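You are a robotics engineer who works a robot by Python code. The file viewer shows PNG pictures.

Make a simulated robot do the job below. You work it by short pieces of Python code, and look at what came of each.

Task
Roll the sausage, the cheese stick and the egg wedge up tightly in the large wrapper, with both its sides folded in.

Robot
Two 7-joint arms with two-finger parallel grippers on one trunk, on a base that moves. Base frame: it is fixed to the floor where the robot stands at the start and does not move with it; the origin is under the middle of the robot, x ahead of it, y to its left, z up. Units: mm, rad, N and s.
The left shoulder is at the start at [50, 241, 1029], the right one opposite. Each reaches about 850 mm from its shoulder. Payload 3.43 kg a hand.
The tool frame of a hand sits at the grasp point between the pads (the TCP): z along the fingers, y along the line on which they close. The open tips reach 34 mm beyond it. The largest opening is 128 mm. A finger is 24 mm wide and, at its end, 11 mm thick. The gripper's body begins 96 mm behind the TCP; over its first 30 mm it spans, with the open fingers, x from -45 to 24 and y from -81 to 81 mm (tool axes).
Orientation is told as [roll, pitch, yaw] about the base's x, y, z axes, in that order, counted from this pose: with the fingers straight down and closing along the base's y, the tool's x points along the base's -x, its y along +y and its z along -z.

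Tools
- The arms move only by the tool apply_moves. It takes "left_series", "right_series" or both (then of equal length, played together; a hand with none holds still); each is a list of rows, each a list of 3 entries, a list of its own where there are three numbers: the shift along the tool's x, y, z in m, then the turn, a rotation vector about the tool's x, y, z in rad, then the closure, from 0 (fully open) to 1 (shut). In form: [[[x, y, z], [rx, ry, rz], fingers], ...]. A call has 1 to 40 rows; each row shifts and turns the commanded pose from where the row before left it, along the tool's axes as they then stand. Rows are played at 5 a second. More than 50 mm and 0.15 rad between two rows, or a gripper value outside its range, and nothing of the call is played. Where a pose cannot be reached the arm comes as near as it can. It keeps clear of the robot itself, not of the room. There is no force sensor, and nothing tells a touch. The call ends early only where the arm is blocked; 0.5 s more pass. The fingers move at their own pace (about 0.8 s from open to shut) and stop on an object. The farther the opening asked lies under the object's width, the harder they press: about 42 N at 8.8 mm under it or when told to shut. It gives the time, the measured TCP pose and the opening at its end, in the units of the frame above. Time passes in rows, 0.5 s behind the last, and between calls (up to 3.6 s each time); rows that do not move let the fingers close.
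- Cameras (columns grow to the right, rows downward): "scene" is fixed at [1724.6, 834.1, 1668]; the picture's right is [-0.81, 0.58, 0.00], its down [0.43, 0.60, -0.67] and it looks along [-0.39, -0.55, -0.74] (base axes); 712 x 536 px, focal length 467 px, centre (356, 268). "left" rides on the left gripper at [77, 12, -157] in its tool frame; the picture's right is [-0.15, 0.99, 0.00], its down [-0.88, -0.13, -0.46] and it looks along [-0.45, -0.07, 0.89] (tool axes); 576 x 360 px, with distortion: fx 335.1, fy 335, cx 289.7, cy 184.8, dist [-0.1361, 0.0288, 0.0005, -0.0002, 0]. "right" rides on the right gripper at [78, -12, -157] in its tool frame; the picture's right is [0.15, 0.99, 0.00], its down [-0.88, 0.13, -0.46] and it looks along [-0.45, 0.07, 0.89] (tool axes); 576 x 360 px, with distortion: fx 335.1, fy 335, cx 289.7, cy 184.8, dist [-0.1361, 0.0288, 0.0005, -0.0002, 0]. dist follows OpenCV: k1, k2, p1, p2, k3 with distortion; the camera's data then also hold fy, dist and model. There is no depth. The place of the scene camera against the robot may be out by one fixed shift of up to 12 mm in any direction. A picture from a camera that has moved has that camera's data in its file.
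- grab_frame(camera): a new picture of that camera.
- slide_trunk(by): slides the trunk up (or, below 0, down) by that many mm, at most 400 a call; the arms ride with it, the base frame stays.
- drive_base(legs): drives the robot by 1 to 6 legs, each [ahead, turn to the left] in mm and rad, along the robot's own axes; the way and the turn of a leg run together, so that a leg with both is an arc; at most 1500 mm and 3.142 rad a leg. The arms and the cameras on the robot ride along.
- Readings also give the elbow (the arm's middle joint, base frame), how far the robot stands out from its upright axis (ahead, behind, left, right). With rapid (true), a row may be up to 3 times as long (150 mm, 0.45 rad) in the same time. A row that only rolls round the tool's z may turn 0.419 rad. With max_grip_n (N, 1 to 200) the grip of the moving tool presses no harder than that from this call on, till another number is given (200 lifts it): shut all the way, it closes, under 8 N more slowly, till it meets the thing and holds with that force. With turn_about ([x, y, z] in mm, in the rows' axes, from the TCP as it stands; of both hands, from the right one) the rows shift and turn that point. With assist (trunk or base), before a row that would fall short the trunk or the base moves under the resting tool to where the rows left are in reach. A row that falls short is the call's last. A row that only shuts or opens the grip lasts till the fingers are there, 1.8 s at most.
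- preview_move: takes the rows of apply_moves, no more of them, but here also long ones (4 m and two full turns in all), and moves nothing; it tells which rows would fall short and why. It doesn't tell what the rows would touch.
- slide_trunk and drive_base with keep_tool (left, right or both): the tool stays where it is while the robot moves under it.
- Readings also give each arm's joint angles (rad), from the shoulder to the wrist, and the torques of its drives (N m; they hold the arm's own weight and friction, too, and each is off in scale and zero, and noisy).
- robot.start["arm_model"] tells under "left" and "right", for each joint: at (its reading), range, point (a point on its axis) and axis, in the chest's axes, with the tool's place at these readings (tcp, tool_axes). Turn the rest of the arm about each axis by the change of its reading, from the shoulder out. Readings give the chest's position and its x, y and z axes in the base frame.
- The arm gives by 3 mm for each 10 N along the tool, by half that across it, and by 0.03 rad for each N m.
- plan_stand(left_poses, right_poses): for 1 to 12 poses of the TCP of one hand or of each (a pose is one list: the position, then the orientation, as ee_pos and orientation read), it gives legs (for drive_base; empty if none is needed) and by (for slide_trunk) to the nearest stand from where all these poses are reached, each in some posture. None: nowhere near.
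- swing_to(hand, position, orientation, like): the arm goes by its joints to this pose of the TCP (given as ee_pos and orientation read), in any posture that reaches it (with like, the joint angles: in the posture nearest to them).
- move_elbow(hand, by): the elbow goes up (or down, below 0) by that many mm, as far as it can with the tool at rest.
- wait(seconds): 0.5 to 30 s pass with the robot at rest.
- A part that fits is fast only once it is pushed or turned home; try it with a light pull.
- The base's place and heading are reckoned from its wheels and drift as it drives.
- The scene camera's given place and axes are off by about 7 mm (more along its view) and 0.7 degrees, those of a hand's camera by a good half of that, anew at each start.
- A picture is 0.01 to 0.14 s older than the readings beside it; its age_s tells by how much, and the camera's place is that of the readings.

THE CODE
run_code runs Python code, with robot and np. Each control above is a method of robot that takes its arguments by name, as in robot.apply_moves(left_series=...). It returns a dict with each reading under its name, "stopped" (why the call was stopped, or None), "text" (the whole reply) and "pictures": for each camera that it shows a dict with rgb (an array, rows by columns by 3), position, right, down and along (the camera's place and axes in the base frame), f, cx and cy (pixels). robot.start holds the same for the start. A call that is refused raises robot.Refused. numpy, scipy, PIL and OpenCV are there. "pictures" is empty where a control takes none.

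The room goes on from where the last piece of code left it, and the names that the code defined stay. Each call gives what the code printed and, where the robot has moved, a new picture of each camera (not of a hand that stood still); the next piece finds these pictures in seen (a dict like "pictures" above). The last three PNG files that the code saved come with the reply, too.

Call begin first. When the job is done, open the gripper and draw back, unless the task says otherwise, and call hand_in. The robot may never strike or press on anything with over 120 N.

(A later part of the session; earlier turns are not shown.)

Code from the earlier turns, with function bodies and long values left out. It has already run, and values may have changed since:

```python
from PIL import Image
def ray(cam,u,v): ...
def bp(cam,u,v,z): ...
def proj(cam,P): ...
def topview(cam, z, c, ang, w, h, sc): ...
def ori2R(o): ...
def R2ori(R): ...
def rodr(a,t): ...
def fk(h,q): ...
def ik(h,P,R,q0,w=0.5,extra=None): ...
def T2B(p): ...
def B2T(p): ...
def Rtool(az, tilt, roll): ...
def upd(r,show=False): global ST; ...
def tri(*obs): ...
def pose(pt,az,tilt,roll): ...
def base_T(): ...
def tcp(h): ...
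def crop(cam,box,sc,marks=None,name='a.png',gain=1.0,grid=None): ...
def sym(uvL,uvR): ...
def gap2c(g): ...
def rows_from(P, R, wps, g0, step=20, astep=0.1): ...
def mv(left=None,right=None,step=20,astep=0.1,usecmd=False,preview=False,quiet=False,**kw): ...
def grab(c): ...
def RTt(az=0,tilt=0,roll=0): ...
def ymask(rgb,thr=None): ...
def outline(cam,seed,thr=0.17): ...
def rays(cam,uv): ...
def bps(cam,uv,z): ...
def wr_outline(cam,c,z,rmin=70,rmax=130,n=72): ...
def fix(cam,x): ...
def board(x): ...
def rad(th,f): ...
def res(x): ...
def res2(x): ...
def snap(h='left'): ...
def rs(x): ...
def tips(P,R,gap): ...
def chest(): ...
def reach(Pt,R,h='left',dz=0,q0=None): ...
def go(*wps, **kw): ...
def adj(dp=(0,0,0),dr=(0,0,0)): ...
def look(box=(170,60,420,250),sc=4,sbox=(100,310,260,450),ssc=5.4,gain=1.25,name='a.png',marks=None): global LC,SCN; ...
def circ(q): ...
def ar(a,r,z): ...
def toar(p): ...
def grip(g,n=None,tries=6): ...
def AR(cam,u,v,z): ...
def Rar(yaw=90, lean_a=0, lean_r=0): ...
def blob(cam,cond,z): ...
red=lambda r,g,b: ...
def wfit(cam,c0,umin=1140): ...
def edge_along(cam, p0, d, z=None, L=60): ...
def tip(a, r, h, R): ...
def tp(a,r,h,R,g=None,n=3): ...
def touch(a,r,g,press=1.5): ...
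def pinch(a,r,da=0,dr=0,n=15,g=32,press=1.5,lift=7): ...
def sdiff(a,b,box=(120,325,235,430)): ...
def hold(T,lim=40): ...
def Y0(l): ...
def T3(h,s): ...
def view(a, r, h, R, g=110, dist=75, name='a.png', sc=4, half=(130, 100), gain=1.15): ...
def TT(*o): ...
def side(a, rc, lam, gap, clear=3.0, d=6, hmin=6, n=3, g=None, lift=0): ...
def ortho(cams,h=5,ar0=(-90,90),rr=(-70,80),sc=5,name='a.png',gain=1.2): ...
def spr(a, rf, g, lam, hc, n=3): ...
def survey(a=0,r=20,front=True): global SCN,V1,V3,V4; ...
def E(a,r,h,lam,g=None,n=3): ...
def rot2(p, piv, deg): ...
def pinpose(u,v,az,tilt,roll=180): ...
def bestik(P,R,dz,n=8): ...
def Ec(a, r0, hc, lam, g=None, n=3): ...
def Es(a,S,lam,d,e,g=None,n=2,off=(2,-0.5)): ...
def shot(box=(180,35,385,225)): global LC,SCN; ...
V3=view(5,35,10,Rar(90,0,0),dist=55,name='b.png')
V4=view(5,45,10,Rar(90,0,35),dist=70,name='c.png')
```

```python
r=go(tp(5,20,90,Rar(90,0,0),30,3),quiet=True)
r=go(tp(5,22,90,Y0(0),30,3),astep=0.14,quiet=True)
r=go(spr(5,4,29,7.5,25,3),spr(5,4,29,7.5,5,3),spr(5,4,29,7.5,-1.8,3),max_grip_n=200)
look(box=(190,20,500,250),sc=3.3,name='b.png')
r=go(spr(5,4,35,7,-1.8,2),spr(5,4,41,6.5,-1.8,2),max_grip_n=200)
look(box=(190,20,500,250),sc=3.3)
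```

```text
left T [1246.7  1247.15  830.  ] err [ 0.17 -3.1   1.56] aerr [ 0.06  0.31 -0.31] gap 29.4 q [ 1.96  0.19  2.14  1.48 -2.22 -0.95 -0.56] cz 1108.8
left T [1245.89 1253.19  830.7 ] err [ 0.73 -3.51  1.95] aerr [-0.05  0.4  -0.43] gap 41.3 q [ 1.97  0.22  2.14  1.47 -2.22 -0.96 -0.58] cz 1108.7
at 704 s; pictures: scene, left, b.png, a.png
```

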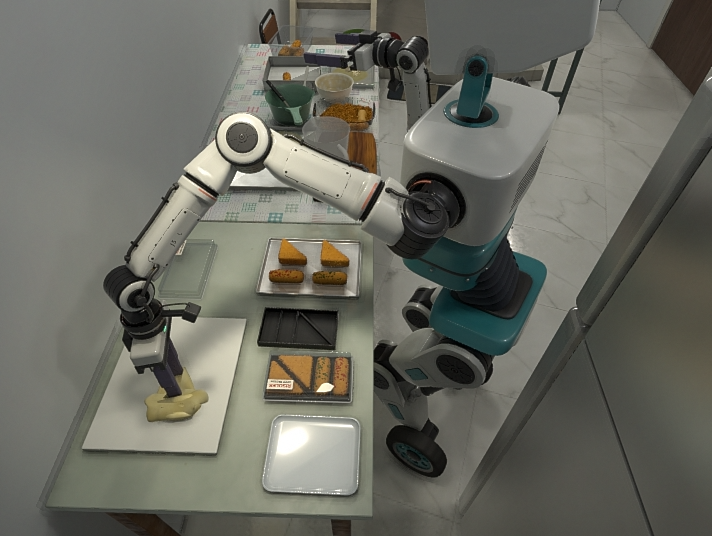

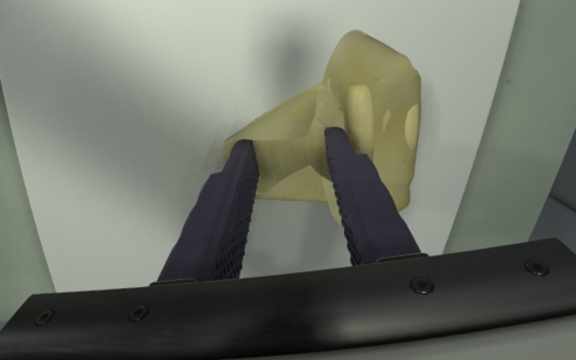

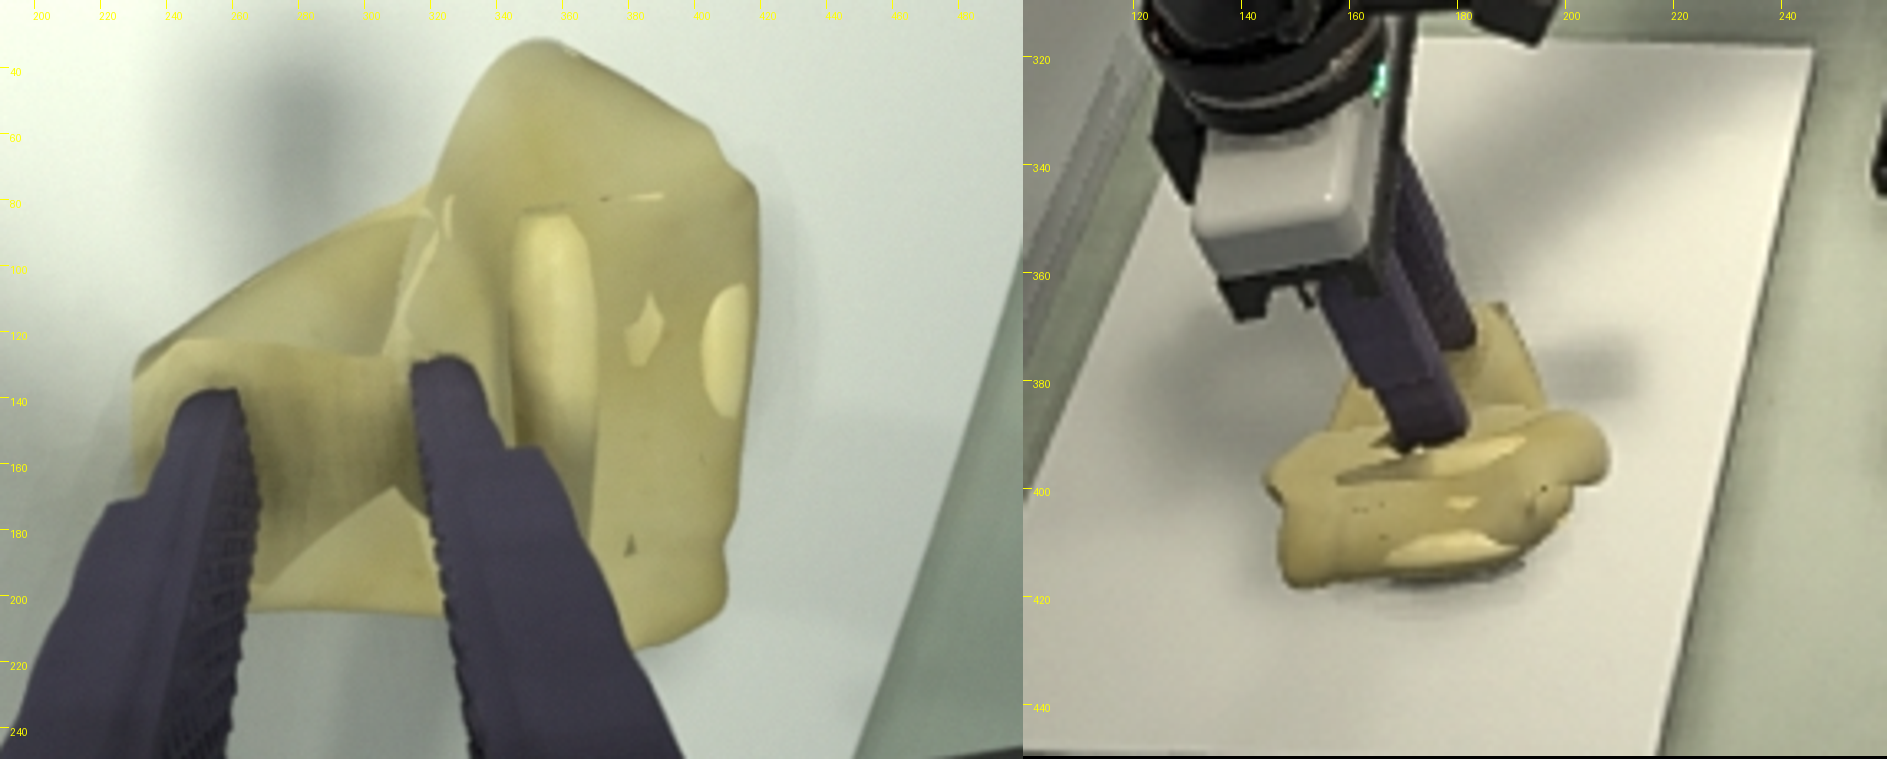

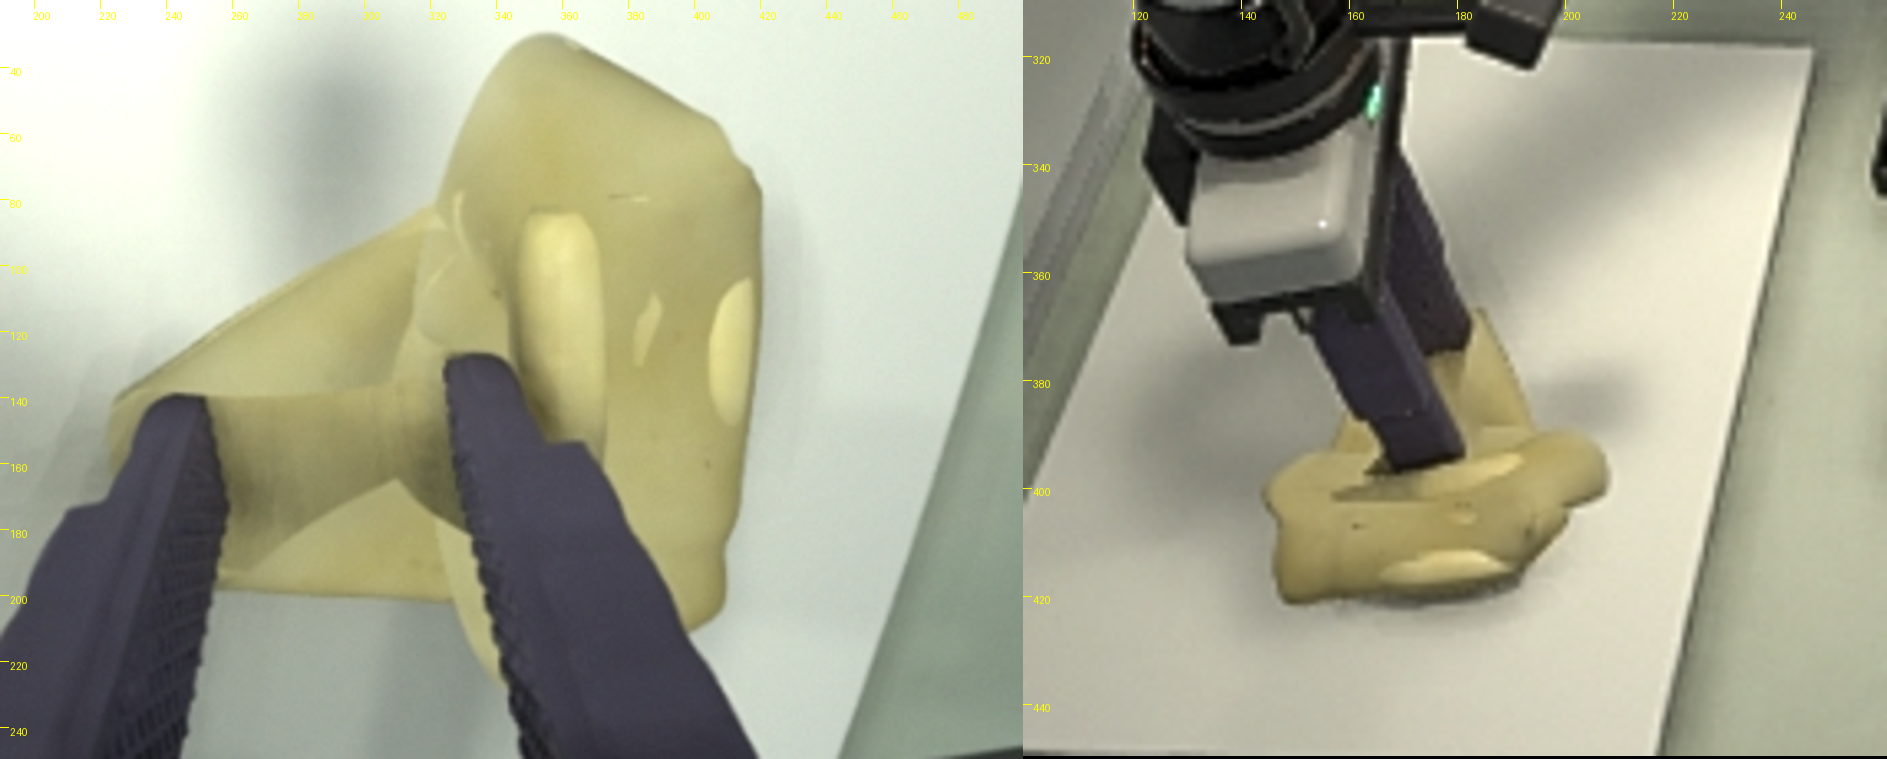

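```python
r=go(spr(5,4,47,6,-1.8,2),spr(5,4,52,5.6,-1.8,2),max_grip_n=200)
look(box=(190,20,500,250),sc=3.3)
```

```text
left T [1243.69 1259.56  830.3 ] err [-0.21 -3.06  1.45] aerr [-0.1  -0.02 -0.31] gap 52.2 q [ 1.99  0.25  2.15  1.48 -2.22 -0.94 -0.61] cz 1109.1
at 706 s; pictures: scene, left, a.png
```

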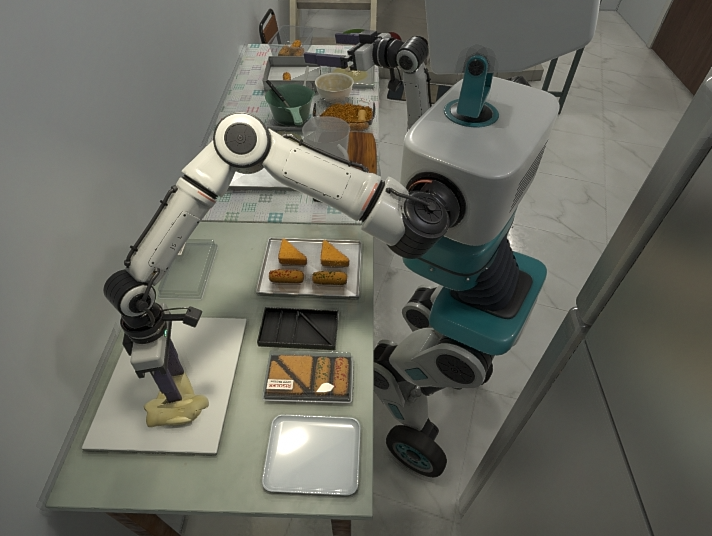

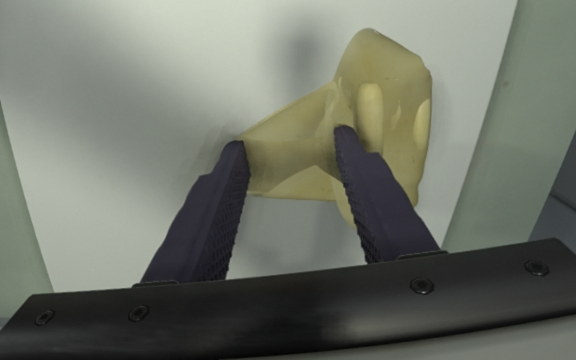

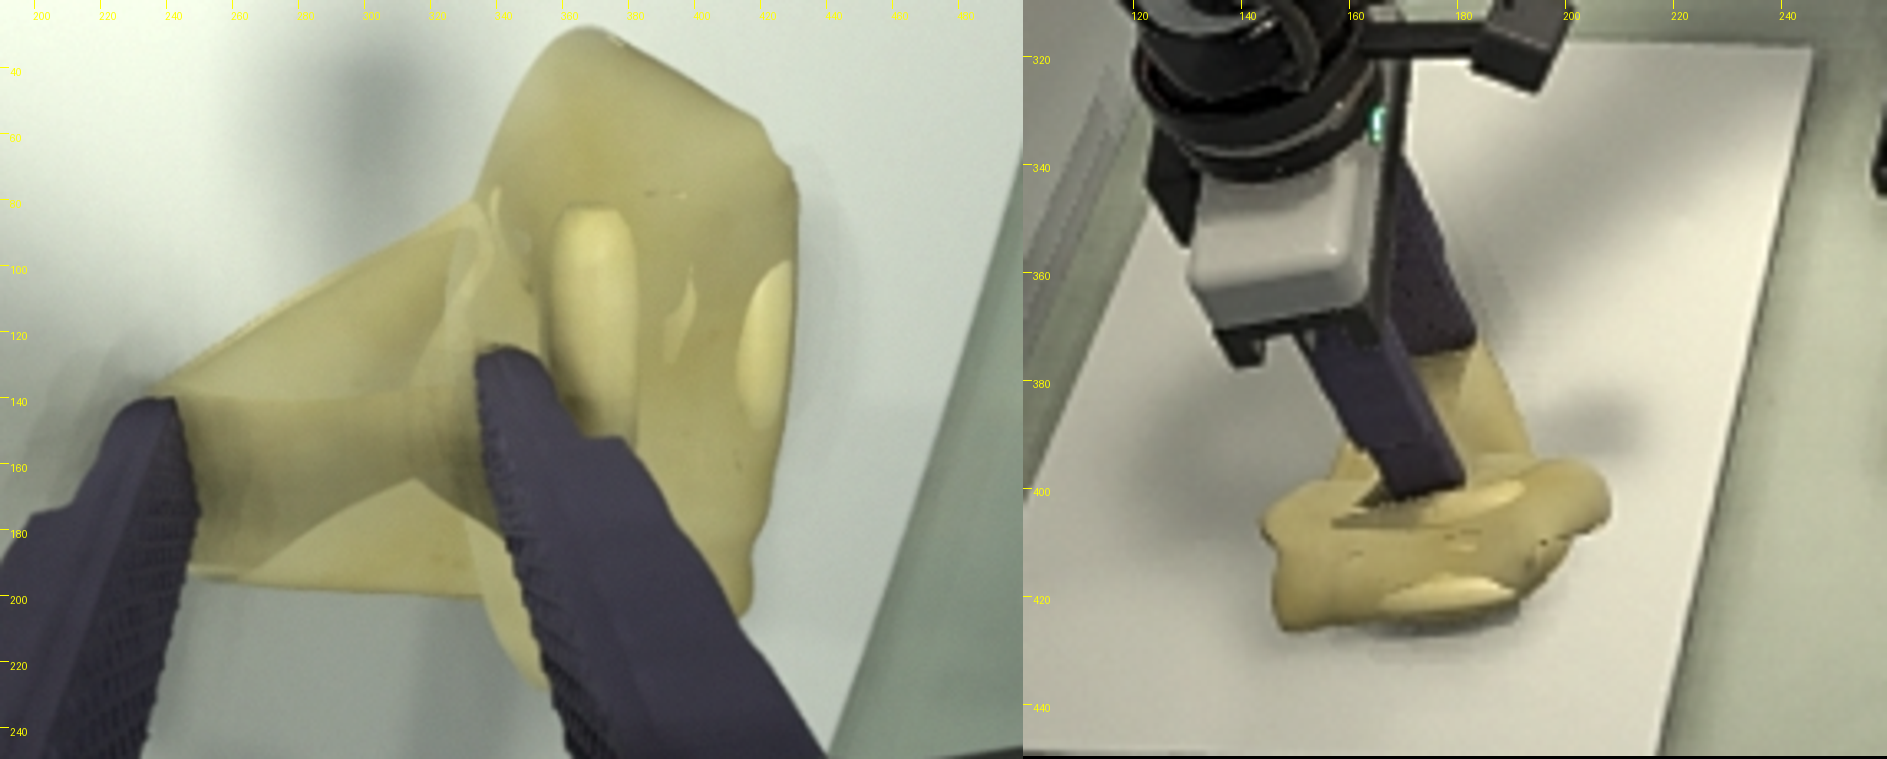

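```python
r=go(spr(5,4,49,5.6,3,2),spr(5,3,49,5.6,30,2),tp(5,40,80,Y0(0),90,3),quiet=True)
V5=view(0,85,10,Rar(0,42,0),dist=60,name='d.png')
r=go(tp(5,50,90,Y0(0),110,3),quiet=True)
survey(3,60)
Image.open('d.png').save('c.png')
```

```text
at 719 s; pictures: scene, left, a.png, b.png, c.png
```

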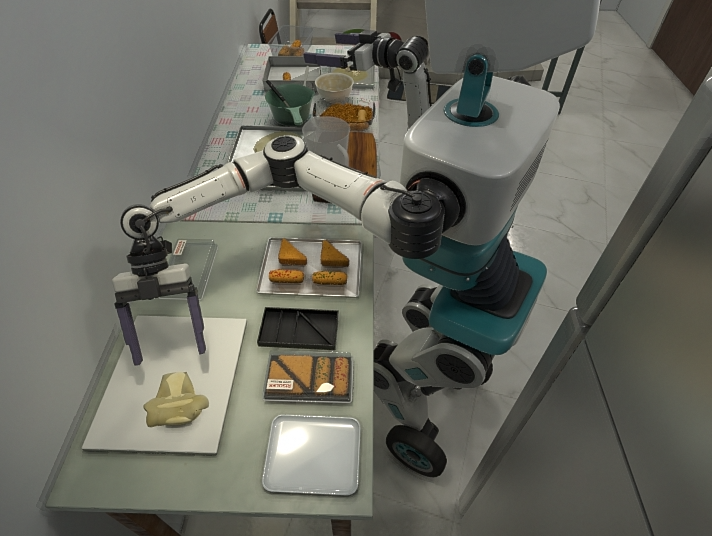

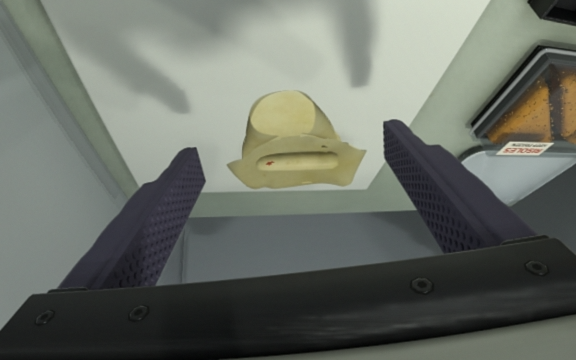

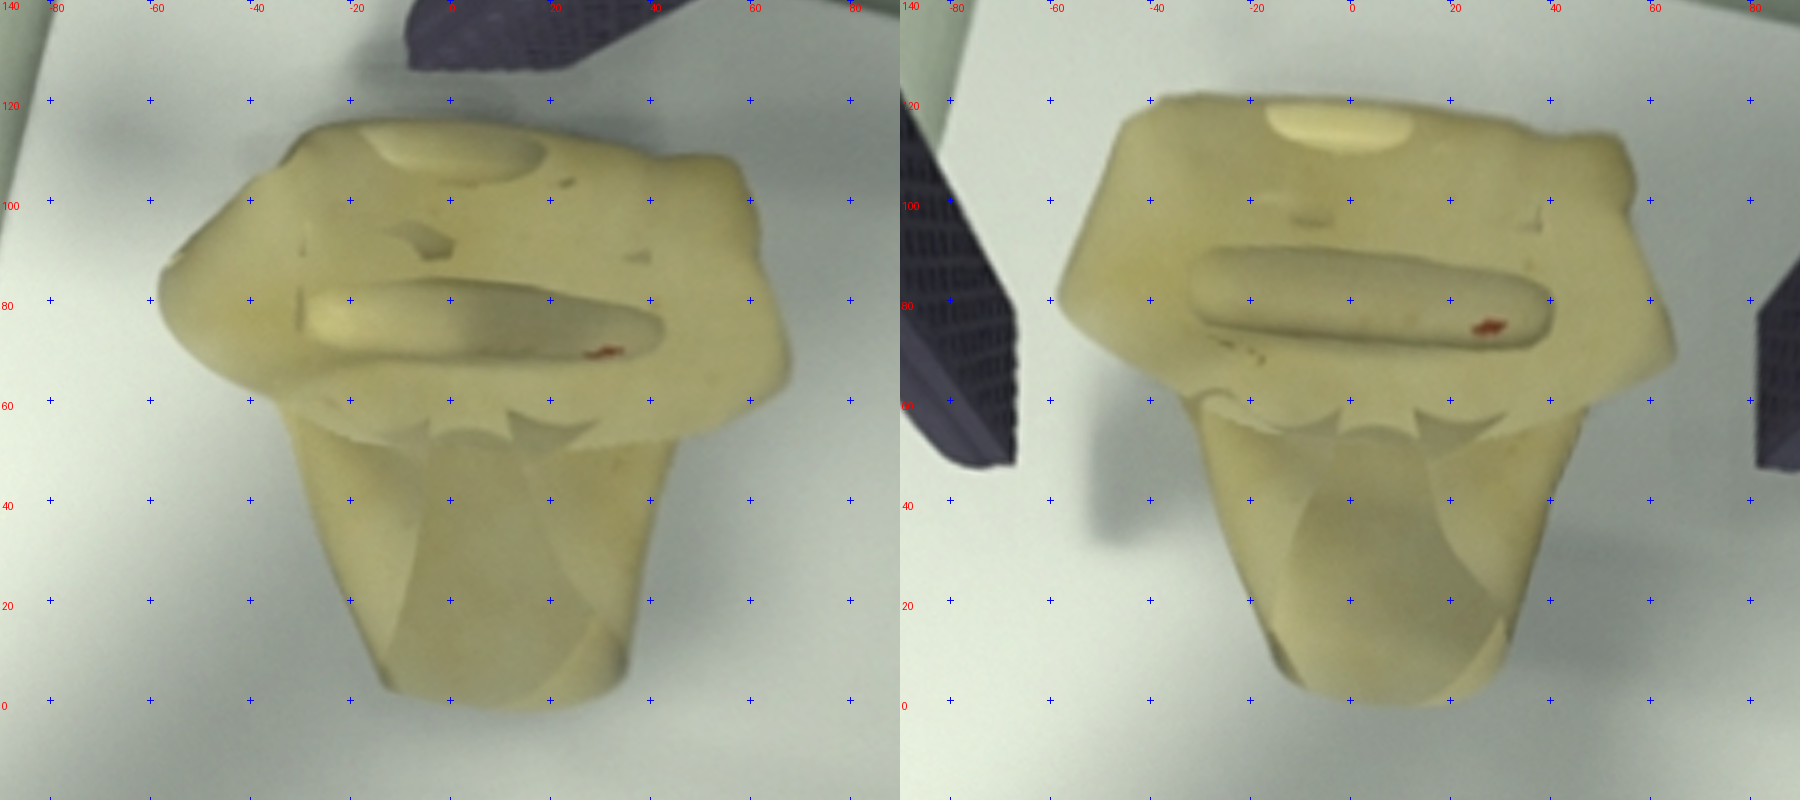

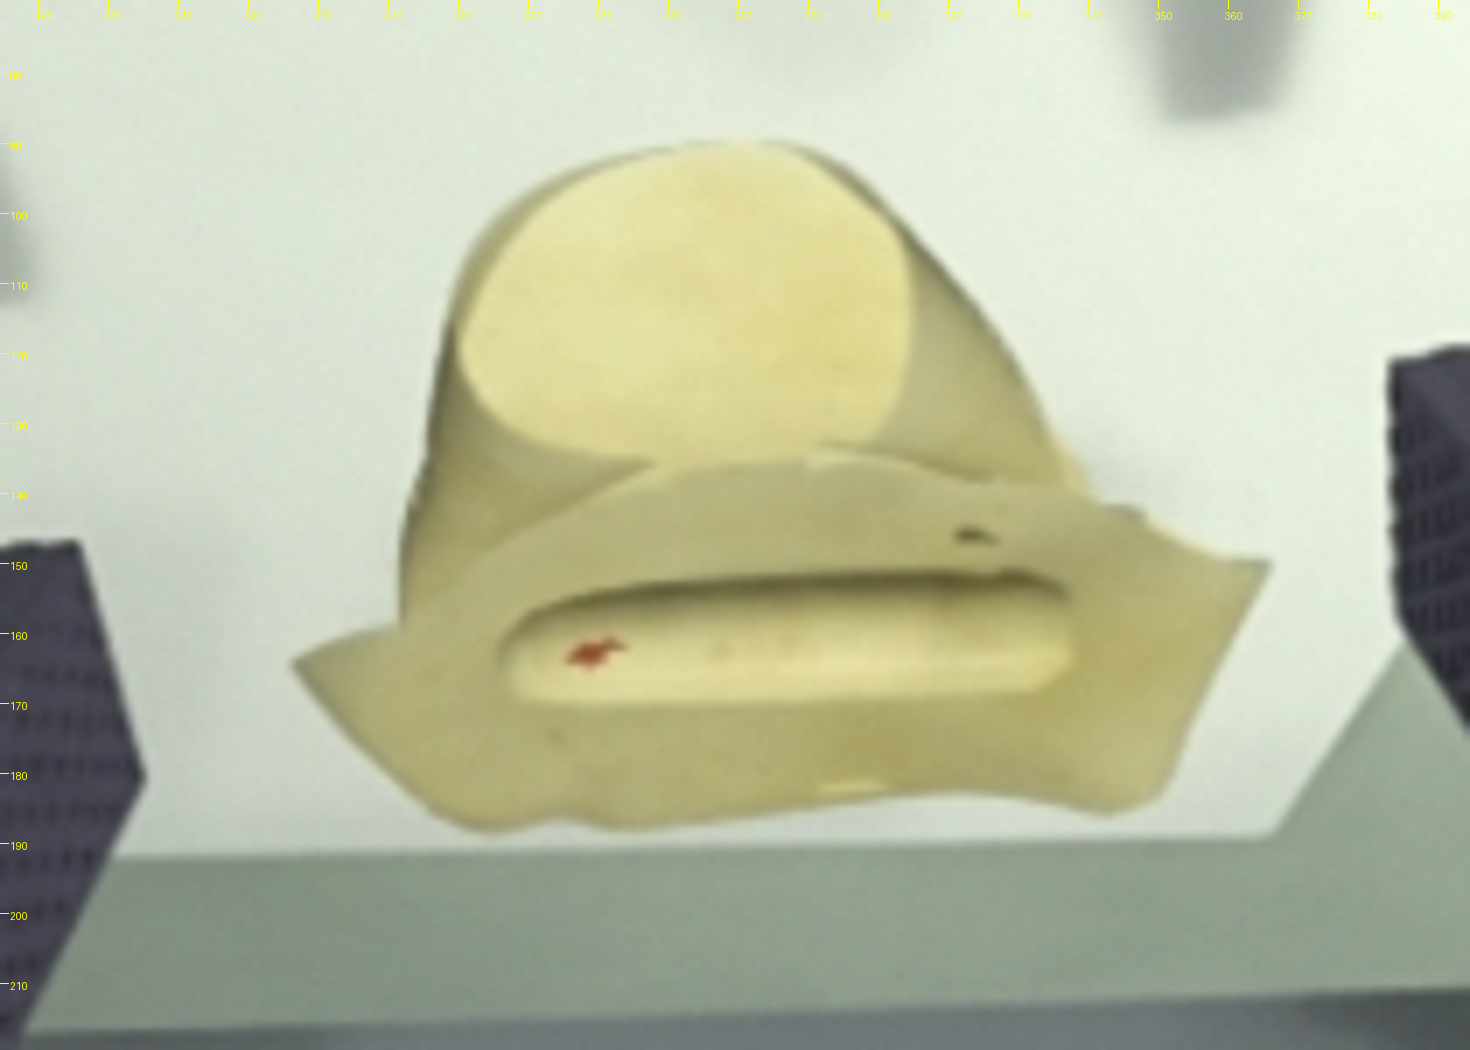

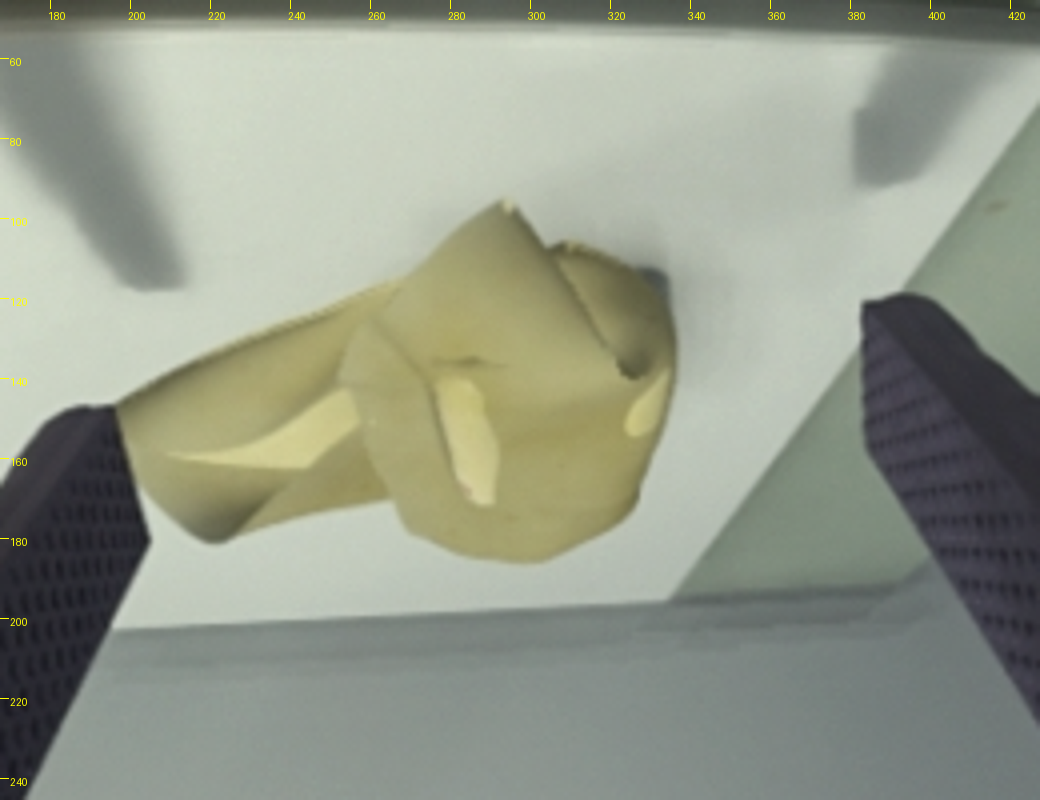

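```python
r=go(E(8,15,50,0,0,3),quiet=True,max_grip_n=200)
r=go(E(8,15,10,0,0,3),E(8,15,3,0,0,2))
r=go(E(8,15,-1.2,0,0,3))
look(box=(160,40,420,250),sc=3.3,name='b.png')
r=go(E(8,-5,-1.2,0,0,4),E(8,-25,-1.2,0,0,4))
look(box=(160,40,420,250),sc=3.3)
```

```text
left T [1250.26 1243.95  832.  ] err [-0.12 -2.63  1.8 ] aerr [-0.16 -0.09 -0.3 ] gap 0.0 q [ 1.75  0.15  1.89  1.47 -1.8  -1.25  0.8 ] cz 1107.9
left T [1250.58 1243.2   829.4 ] err [ 0.21 -3.38  3.4 ] aerr [-0.16 -0.09 -0.3 ] gap 0.0 q [ 1.75  0.15  1.89  1.47 -1.79 -1.25  0.79] cz 1107.9
left T [1258.26 1204.46  828.1 ] err [-0.44 -3.    2.1 ] aerr [-0.16 -0.09 -0.3 ] gap 0.0 q [ 1.74  0.07  1.91  1.47 -1.79 -1.24  0.88] cz 1110.5
at 725 s; pictures: scene, left, b.png, a.png
```

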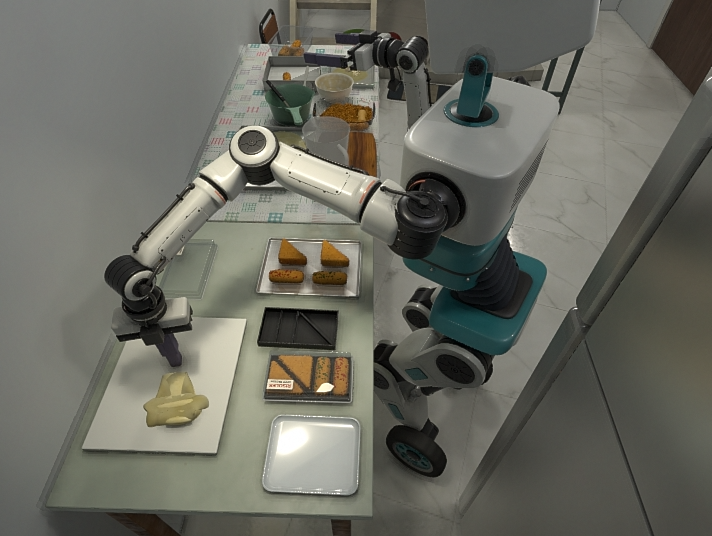

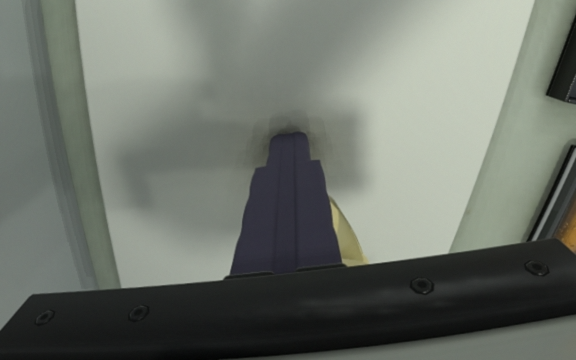

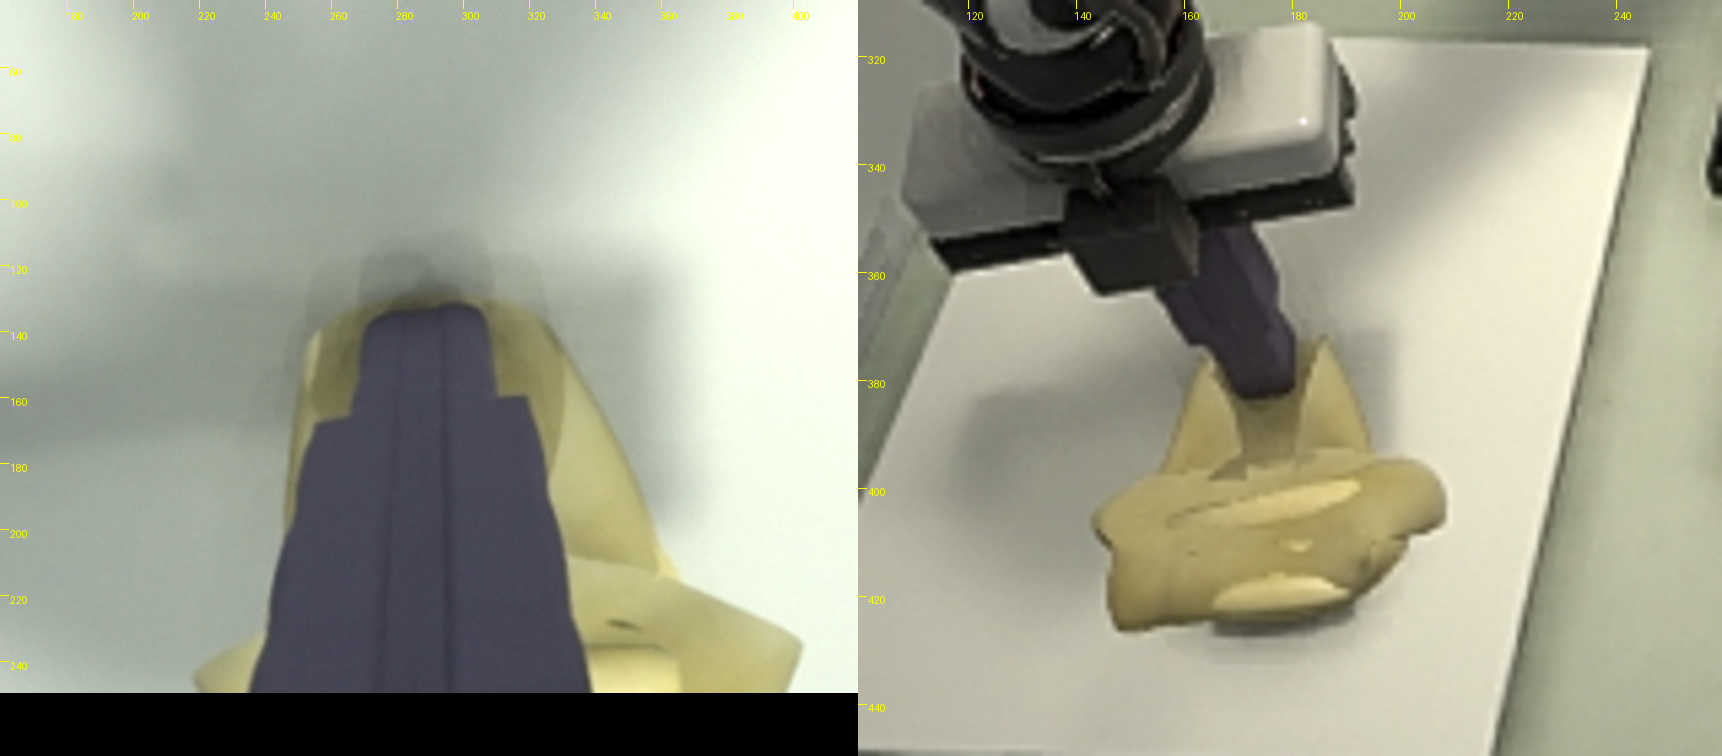

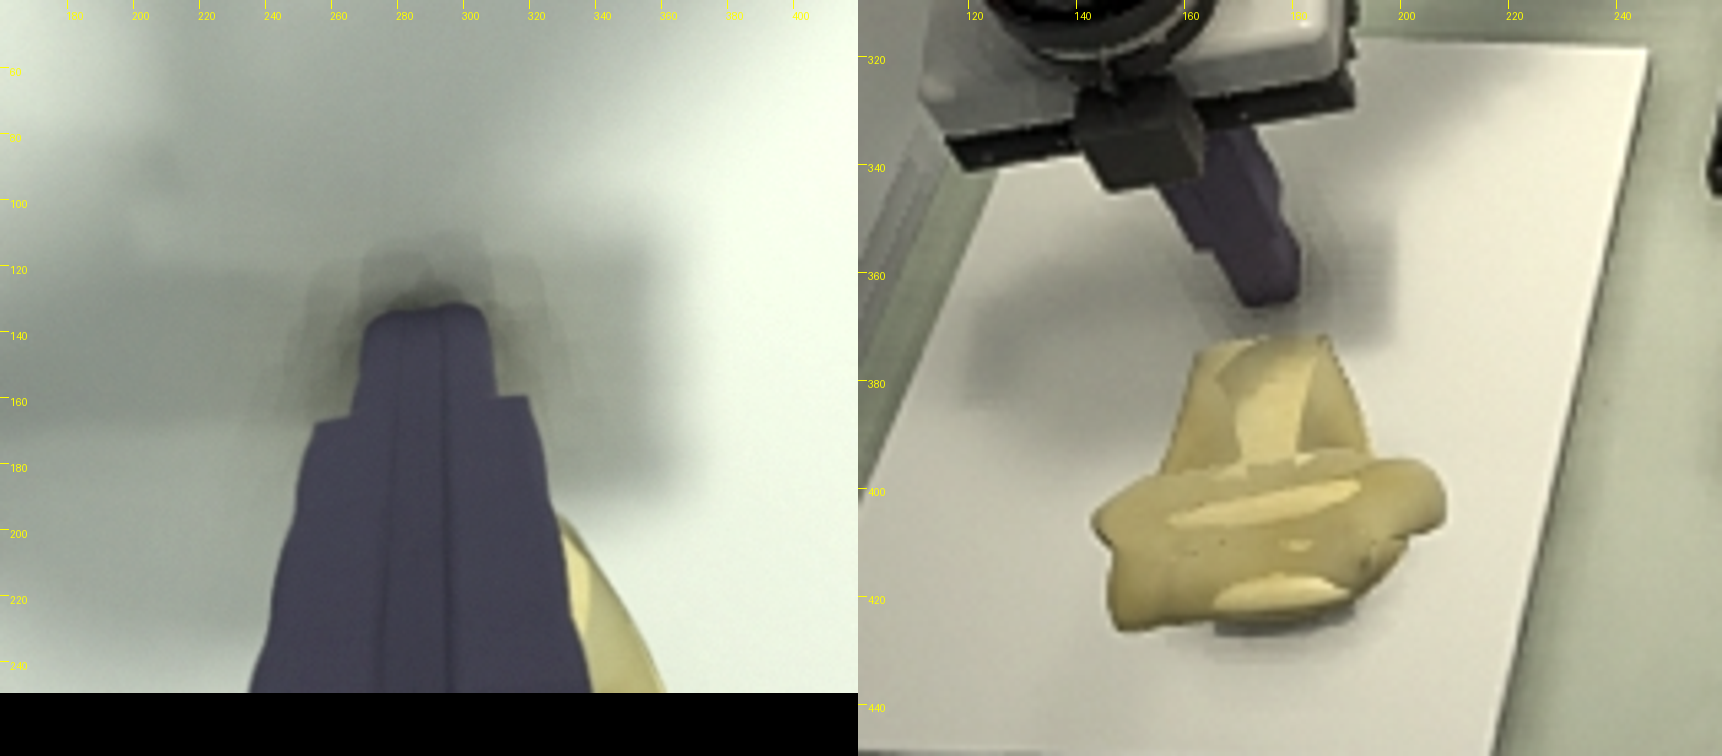

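```python
r=go(E(8,-25,25,0,57,3),E(7.5,40,25,0,57,4),E(7.5,40,6,0,57,3),quiet=True)
r=go(E(7.5,40,-3.0,0,57,4))
look(box=(160,40,420,250),sc=3.3,name='b.png')
upd(robot.wait(seconds=12))
r=go(E(7.5,40,15,0,57,3),E(10,18,15,0,43,4),E(10,18,5,0,43,3),quiet=True)
r=go(E(10,18,-3.0,0,43,4))
look(box=(160,40,420,250),sc=3.3,name='c.png')
upd(robot.wait(seconds=12))
r=go(E(10,18,15,0,43,3),quiet=True)
V3=view(5,50,10,Rar(90,0,0),dist=55,name=None)
ortho([V3],rr=(-20,130),h=3)
```

```text
left T [1247.  1269.1  828.4] err [ 2.31 -1.83  4.2 ] aerr [ 0.01 -0.06 -0.19] gap 57.3 q [ 1.75  0.21  1.9   1.45 -1.8  -1.24  0.76] cz 1111.4
left T [1252.14 1247.26  828.7 ] err [ 0.43 -2.67  4.5 ] aerr [ 0.12 -0.03 -0.19] gap 43.0 q [ 1.76  0.16  1.91  1.45 -1.81 -1.24  0.81] cz 1108.3
at 757 s; pictures: scene, left, b.png, c.png, a.png
```

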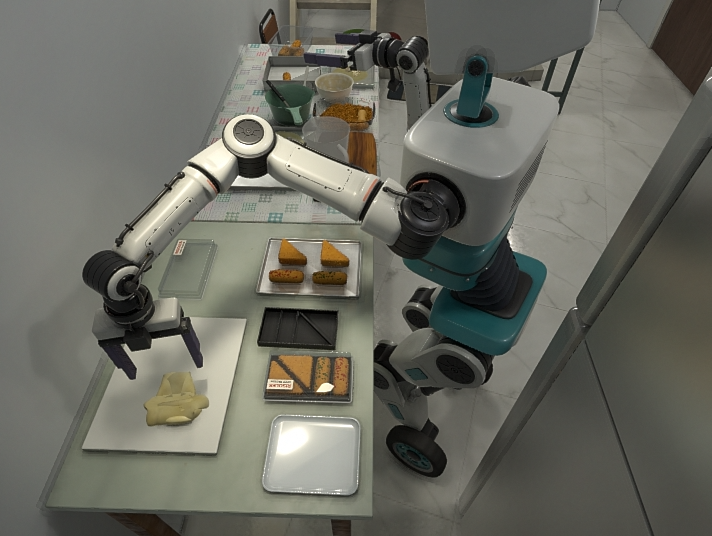

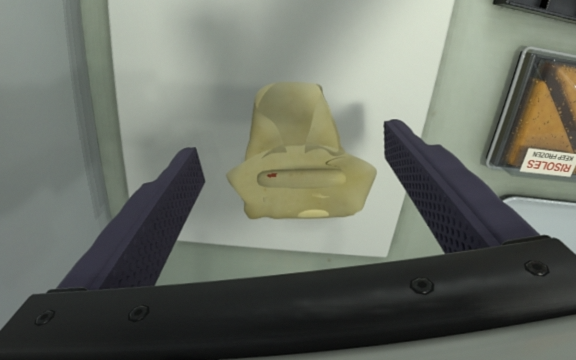

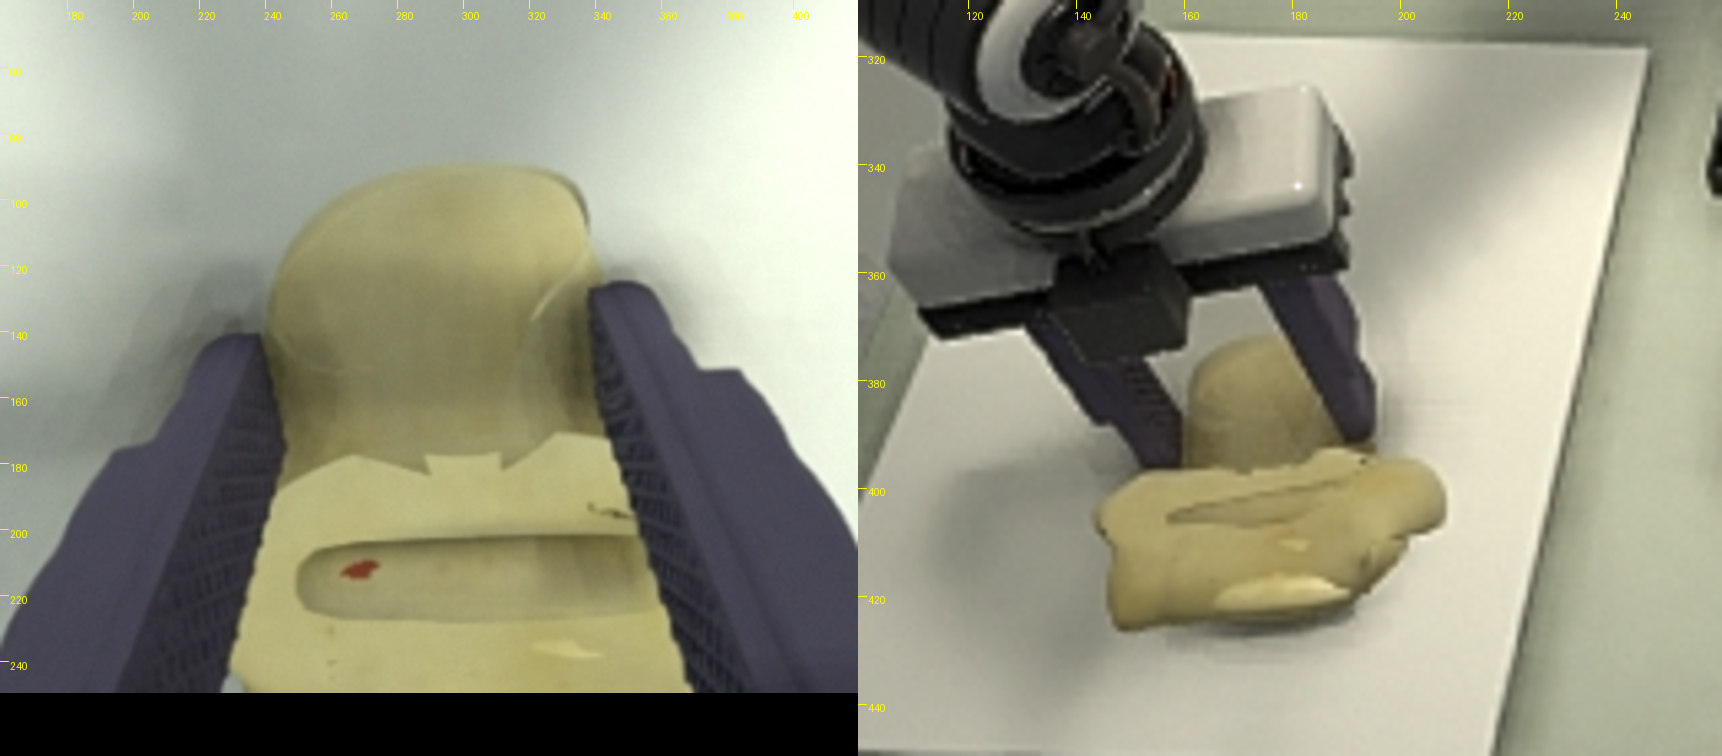

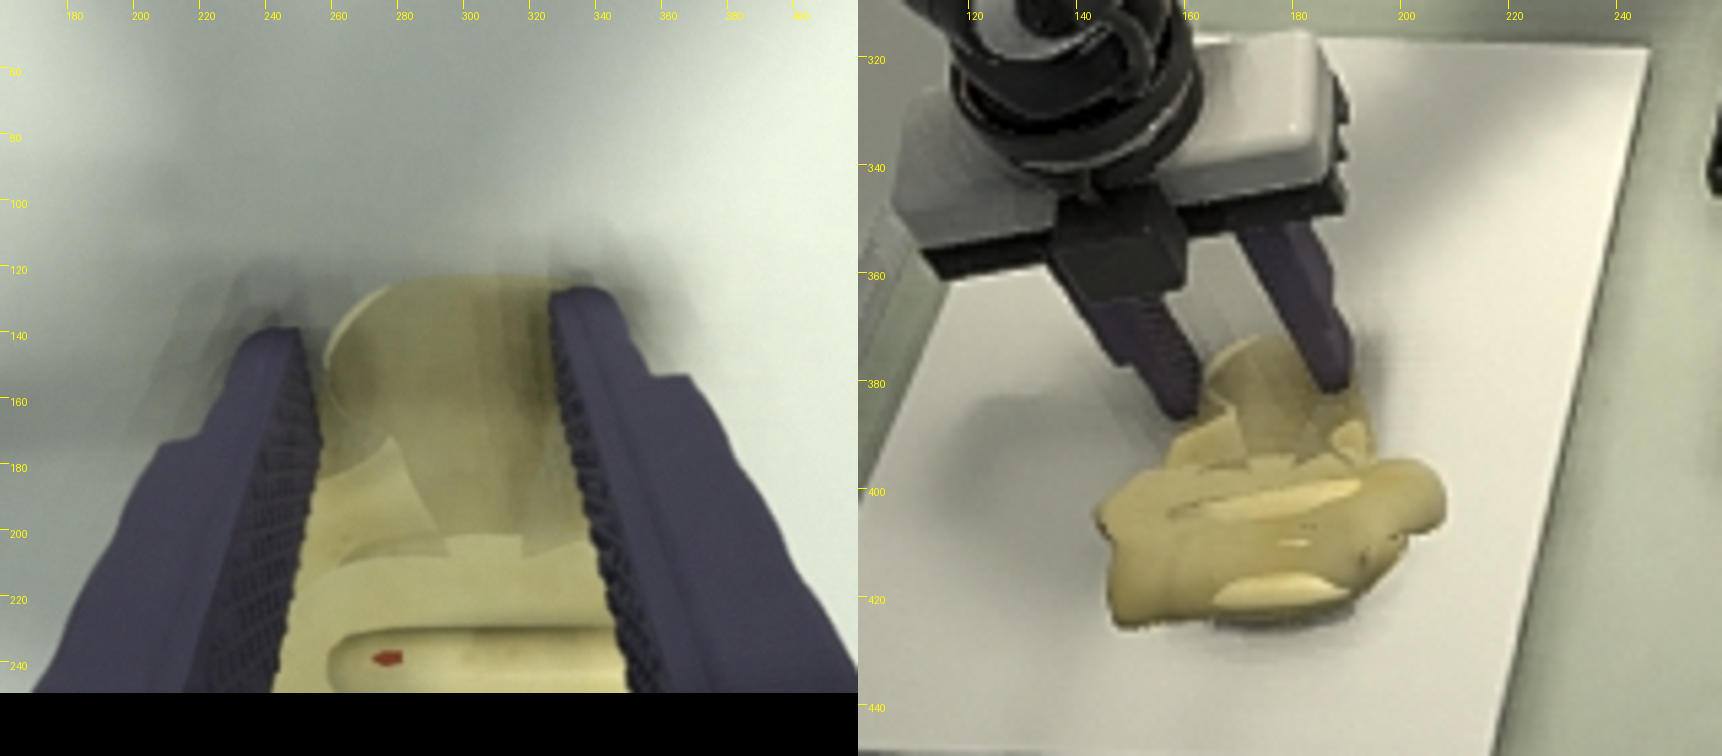

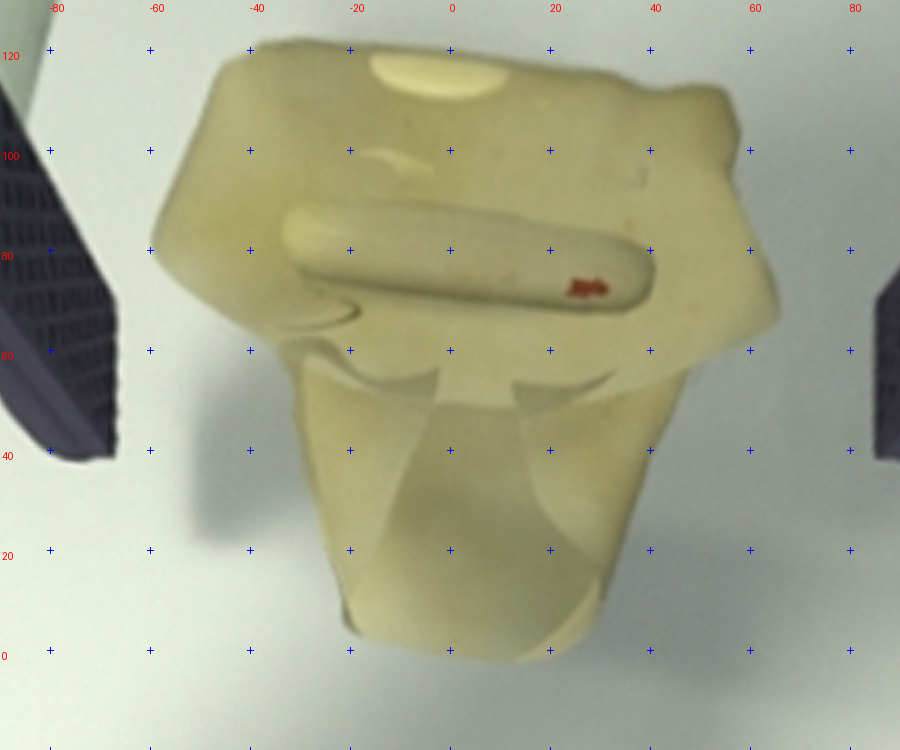

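```python
r=go(E(6,22,40,0,0,4),E(6,22,6,0,0,3),quiet=True)
r=go(E(6,22,-3.5,0,0,4))
r=go(E(6,10,-3.5,0,0,4),E(6,0,-3.5,0,0,3))
look(box=(160,40,420,270),sc=3.3)
```

```text
left T [1246.73 1248.93  827.5 ] err [-0.23 -4.08  3.8 ] aerr [ 0.12 -0.03 -0.24] gap 0.1 q [ 1.76  0.16  1.9   1.48 -1.8  -1.23  0.78] cz 1107.9
left T [1251.07 1228.    827.5 ] err [-0.47 -3.49  3.8 ] aerr [ 0.21  0.1  -0.24] gap 0.1 q [ 1.75  0.11  1.91  1.48 -1.8  -1.24  0.83] cz 1107.8
at 762 s; pictures: scene, left, a.png
```

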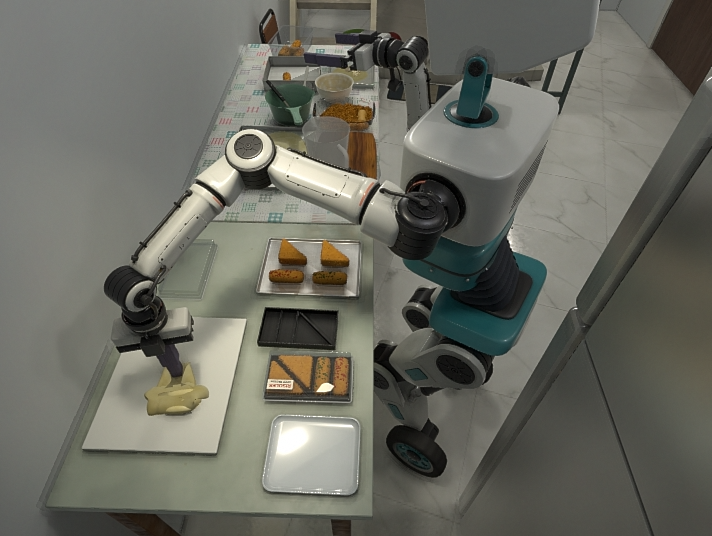

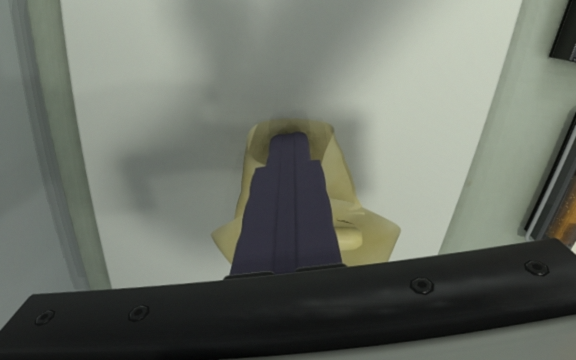

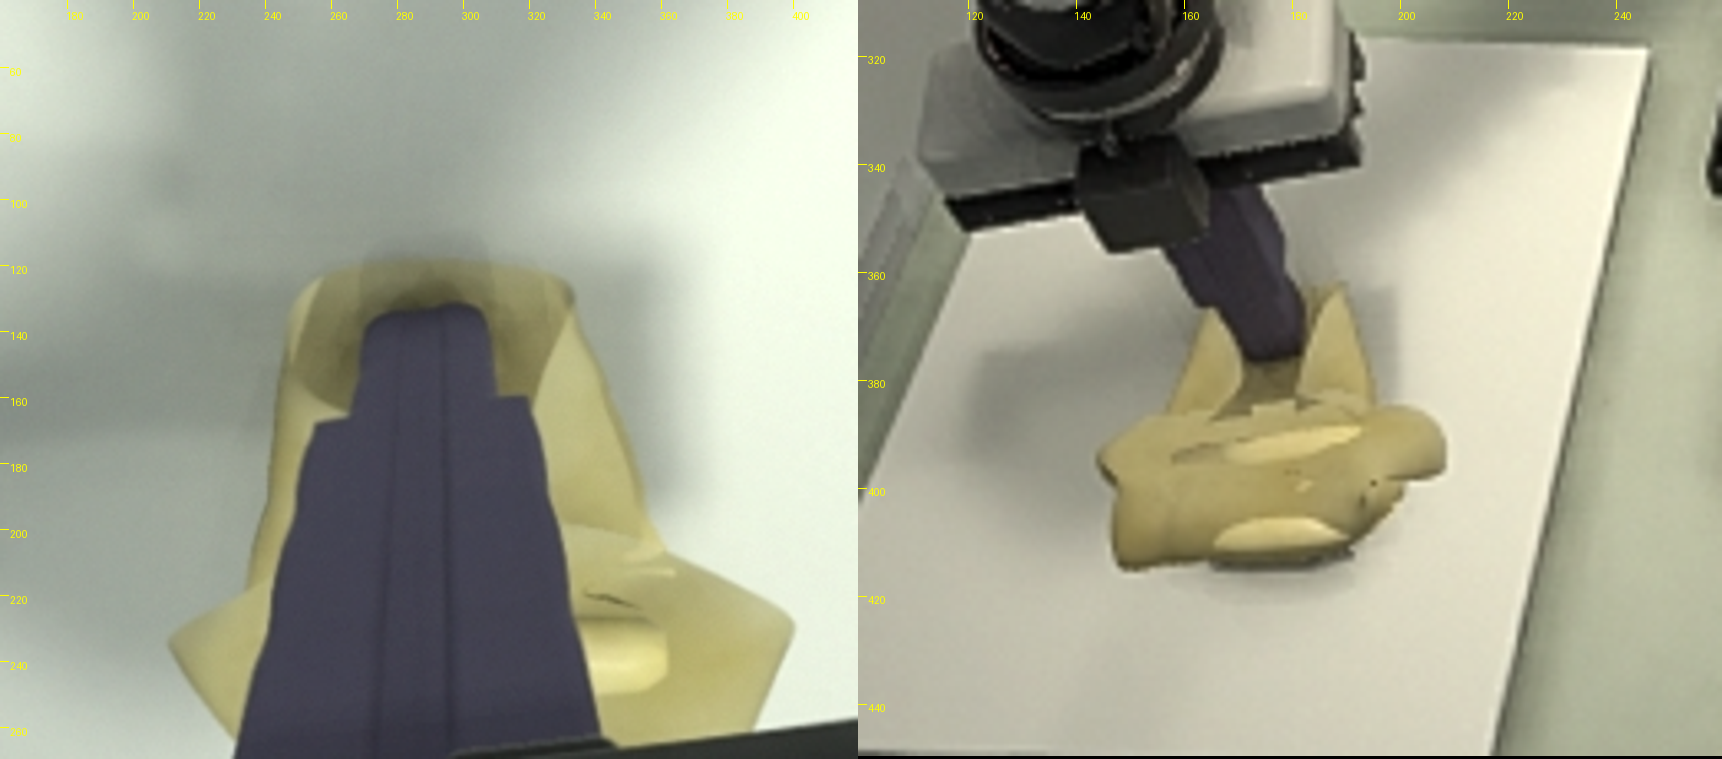

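```python
r=go(E(6,-20,-3.5,0,0,5),E(6,-45,-3.5,0,0,6),E(6,-70,-3.5,0,0,6))
r=go(E(6,-70,10,0,0,3),E(6,-60,80,0,60,3),quiet=True)
r=go(tp(5,-40,90,Y0(0),110,3),quiet=True,astep=0.14)
survey(3,-35)
```

```text
left T [1265.21 1158.89  827.3 ] err [-0.88 -4.13  3.6 ] aerr [ 0.24 -0.01 -0.24] gap 0.1 q [ 1.74 -0.02  1.93  1.45 -1.79 -1.24  0.98] cz 1110.3
at 776 s; pictures: scene, left, a.png, b.png, c.png
```

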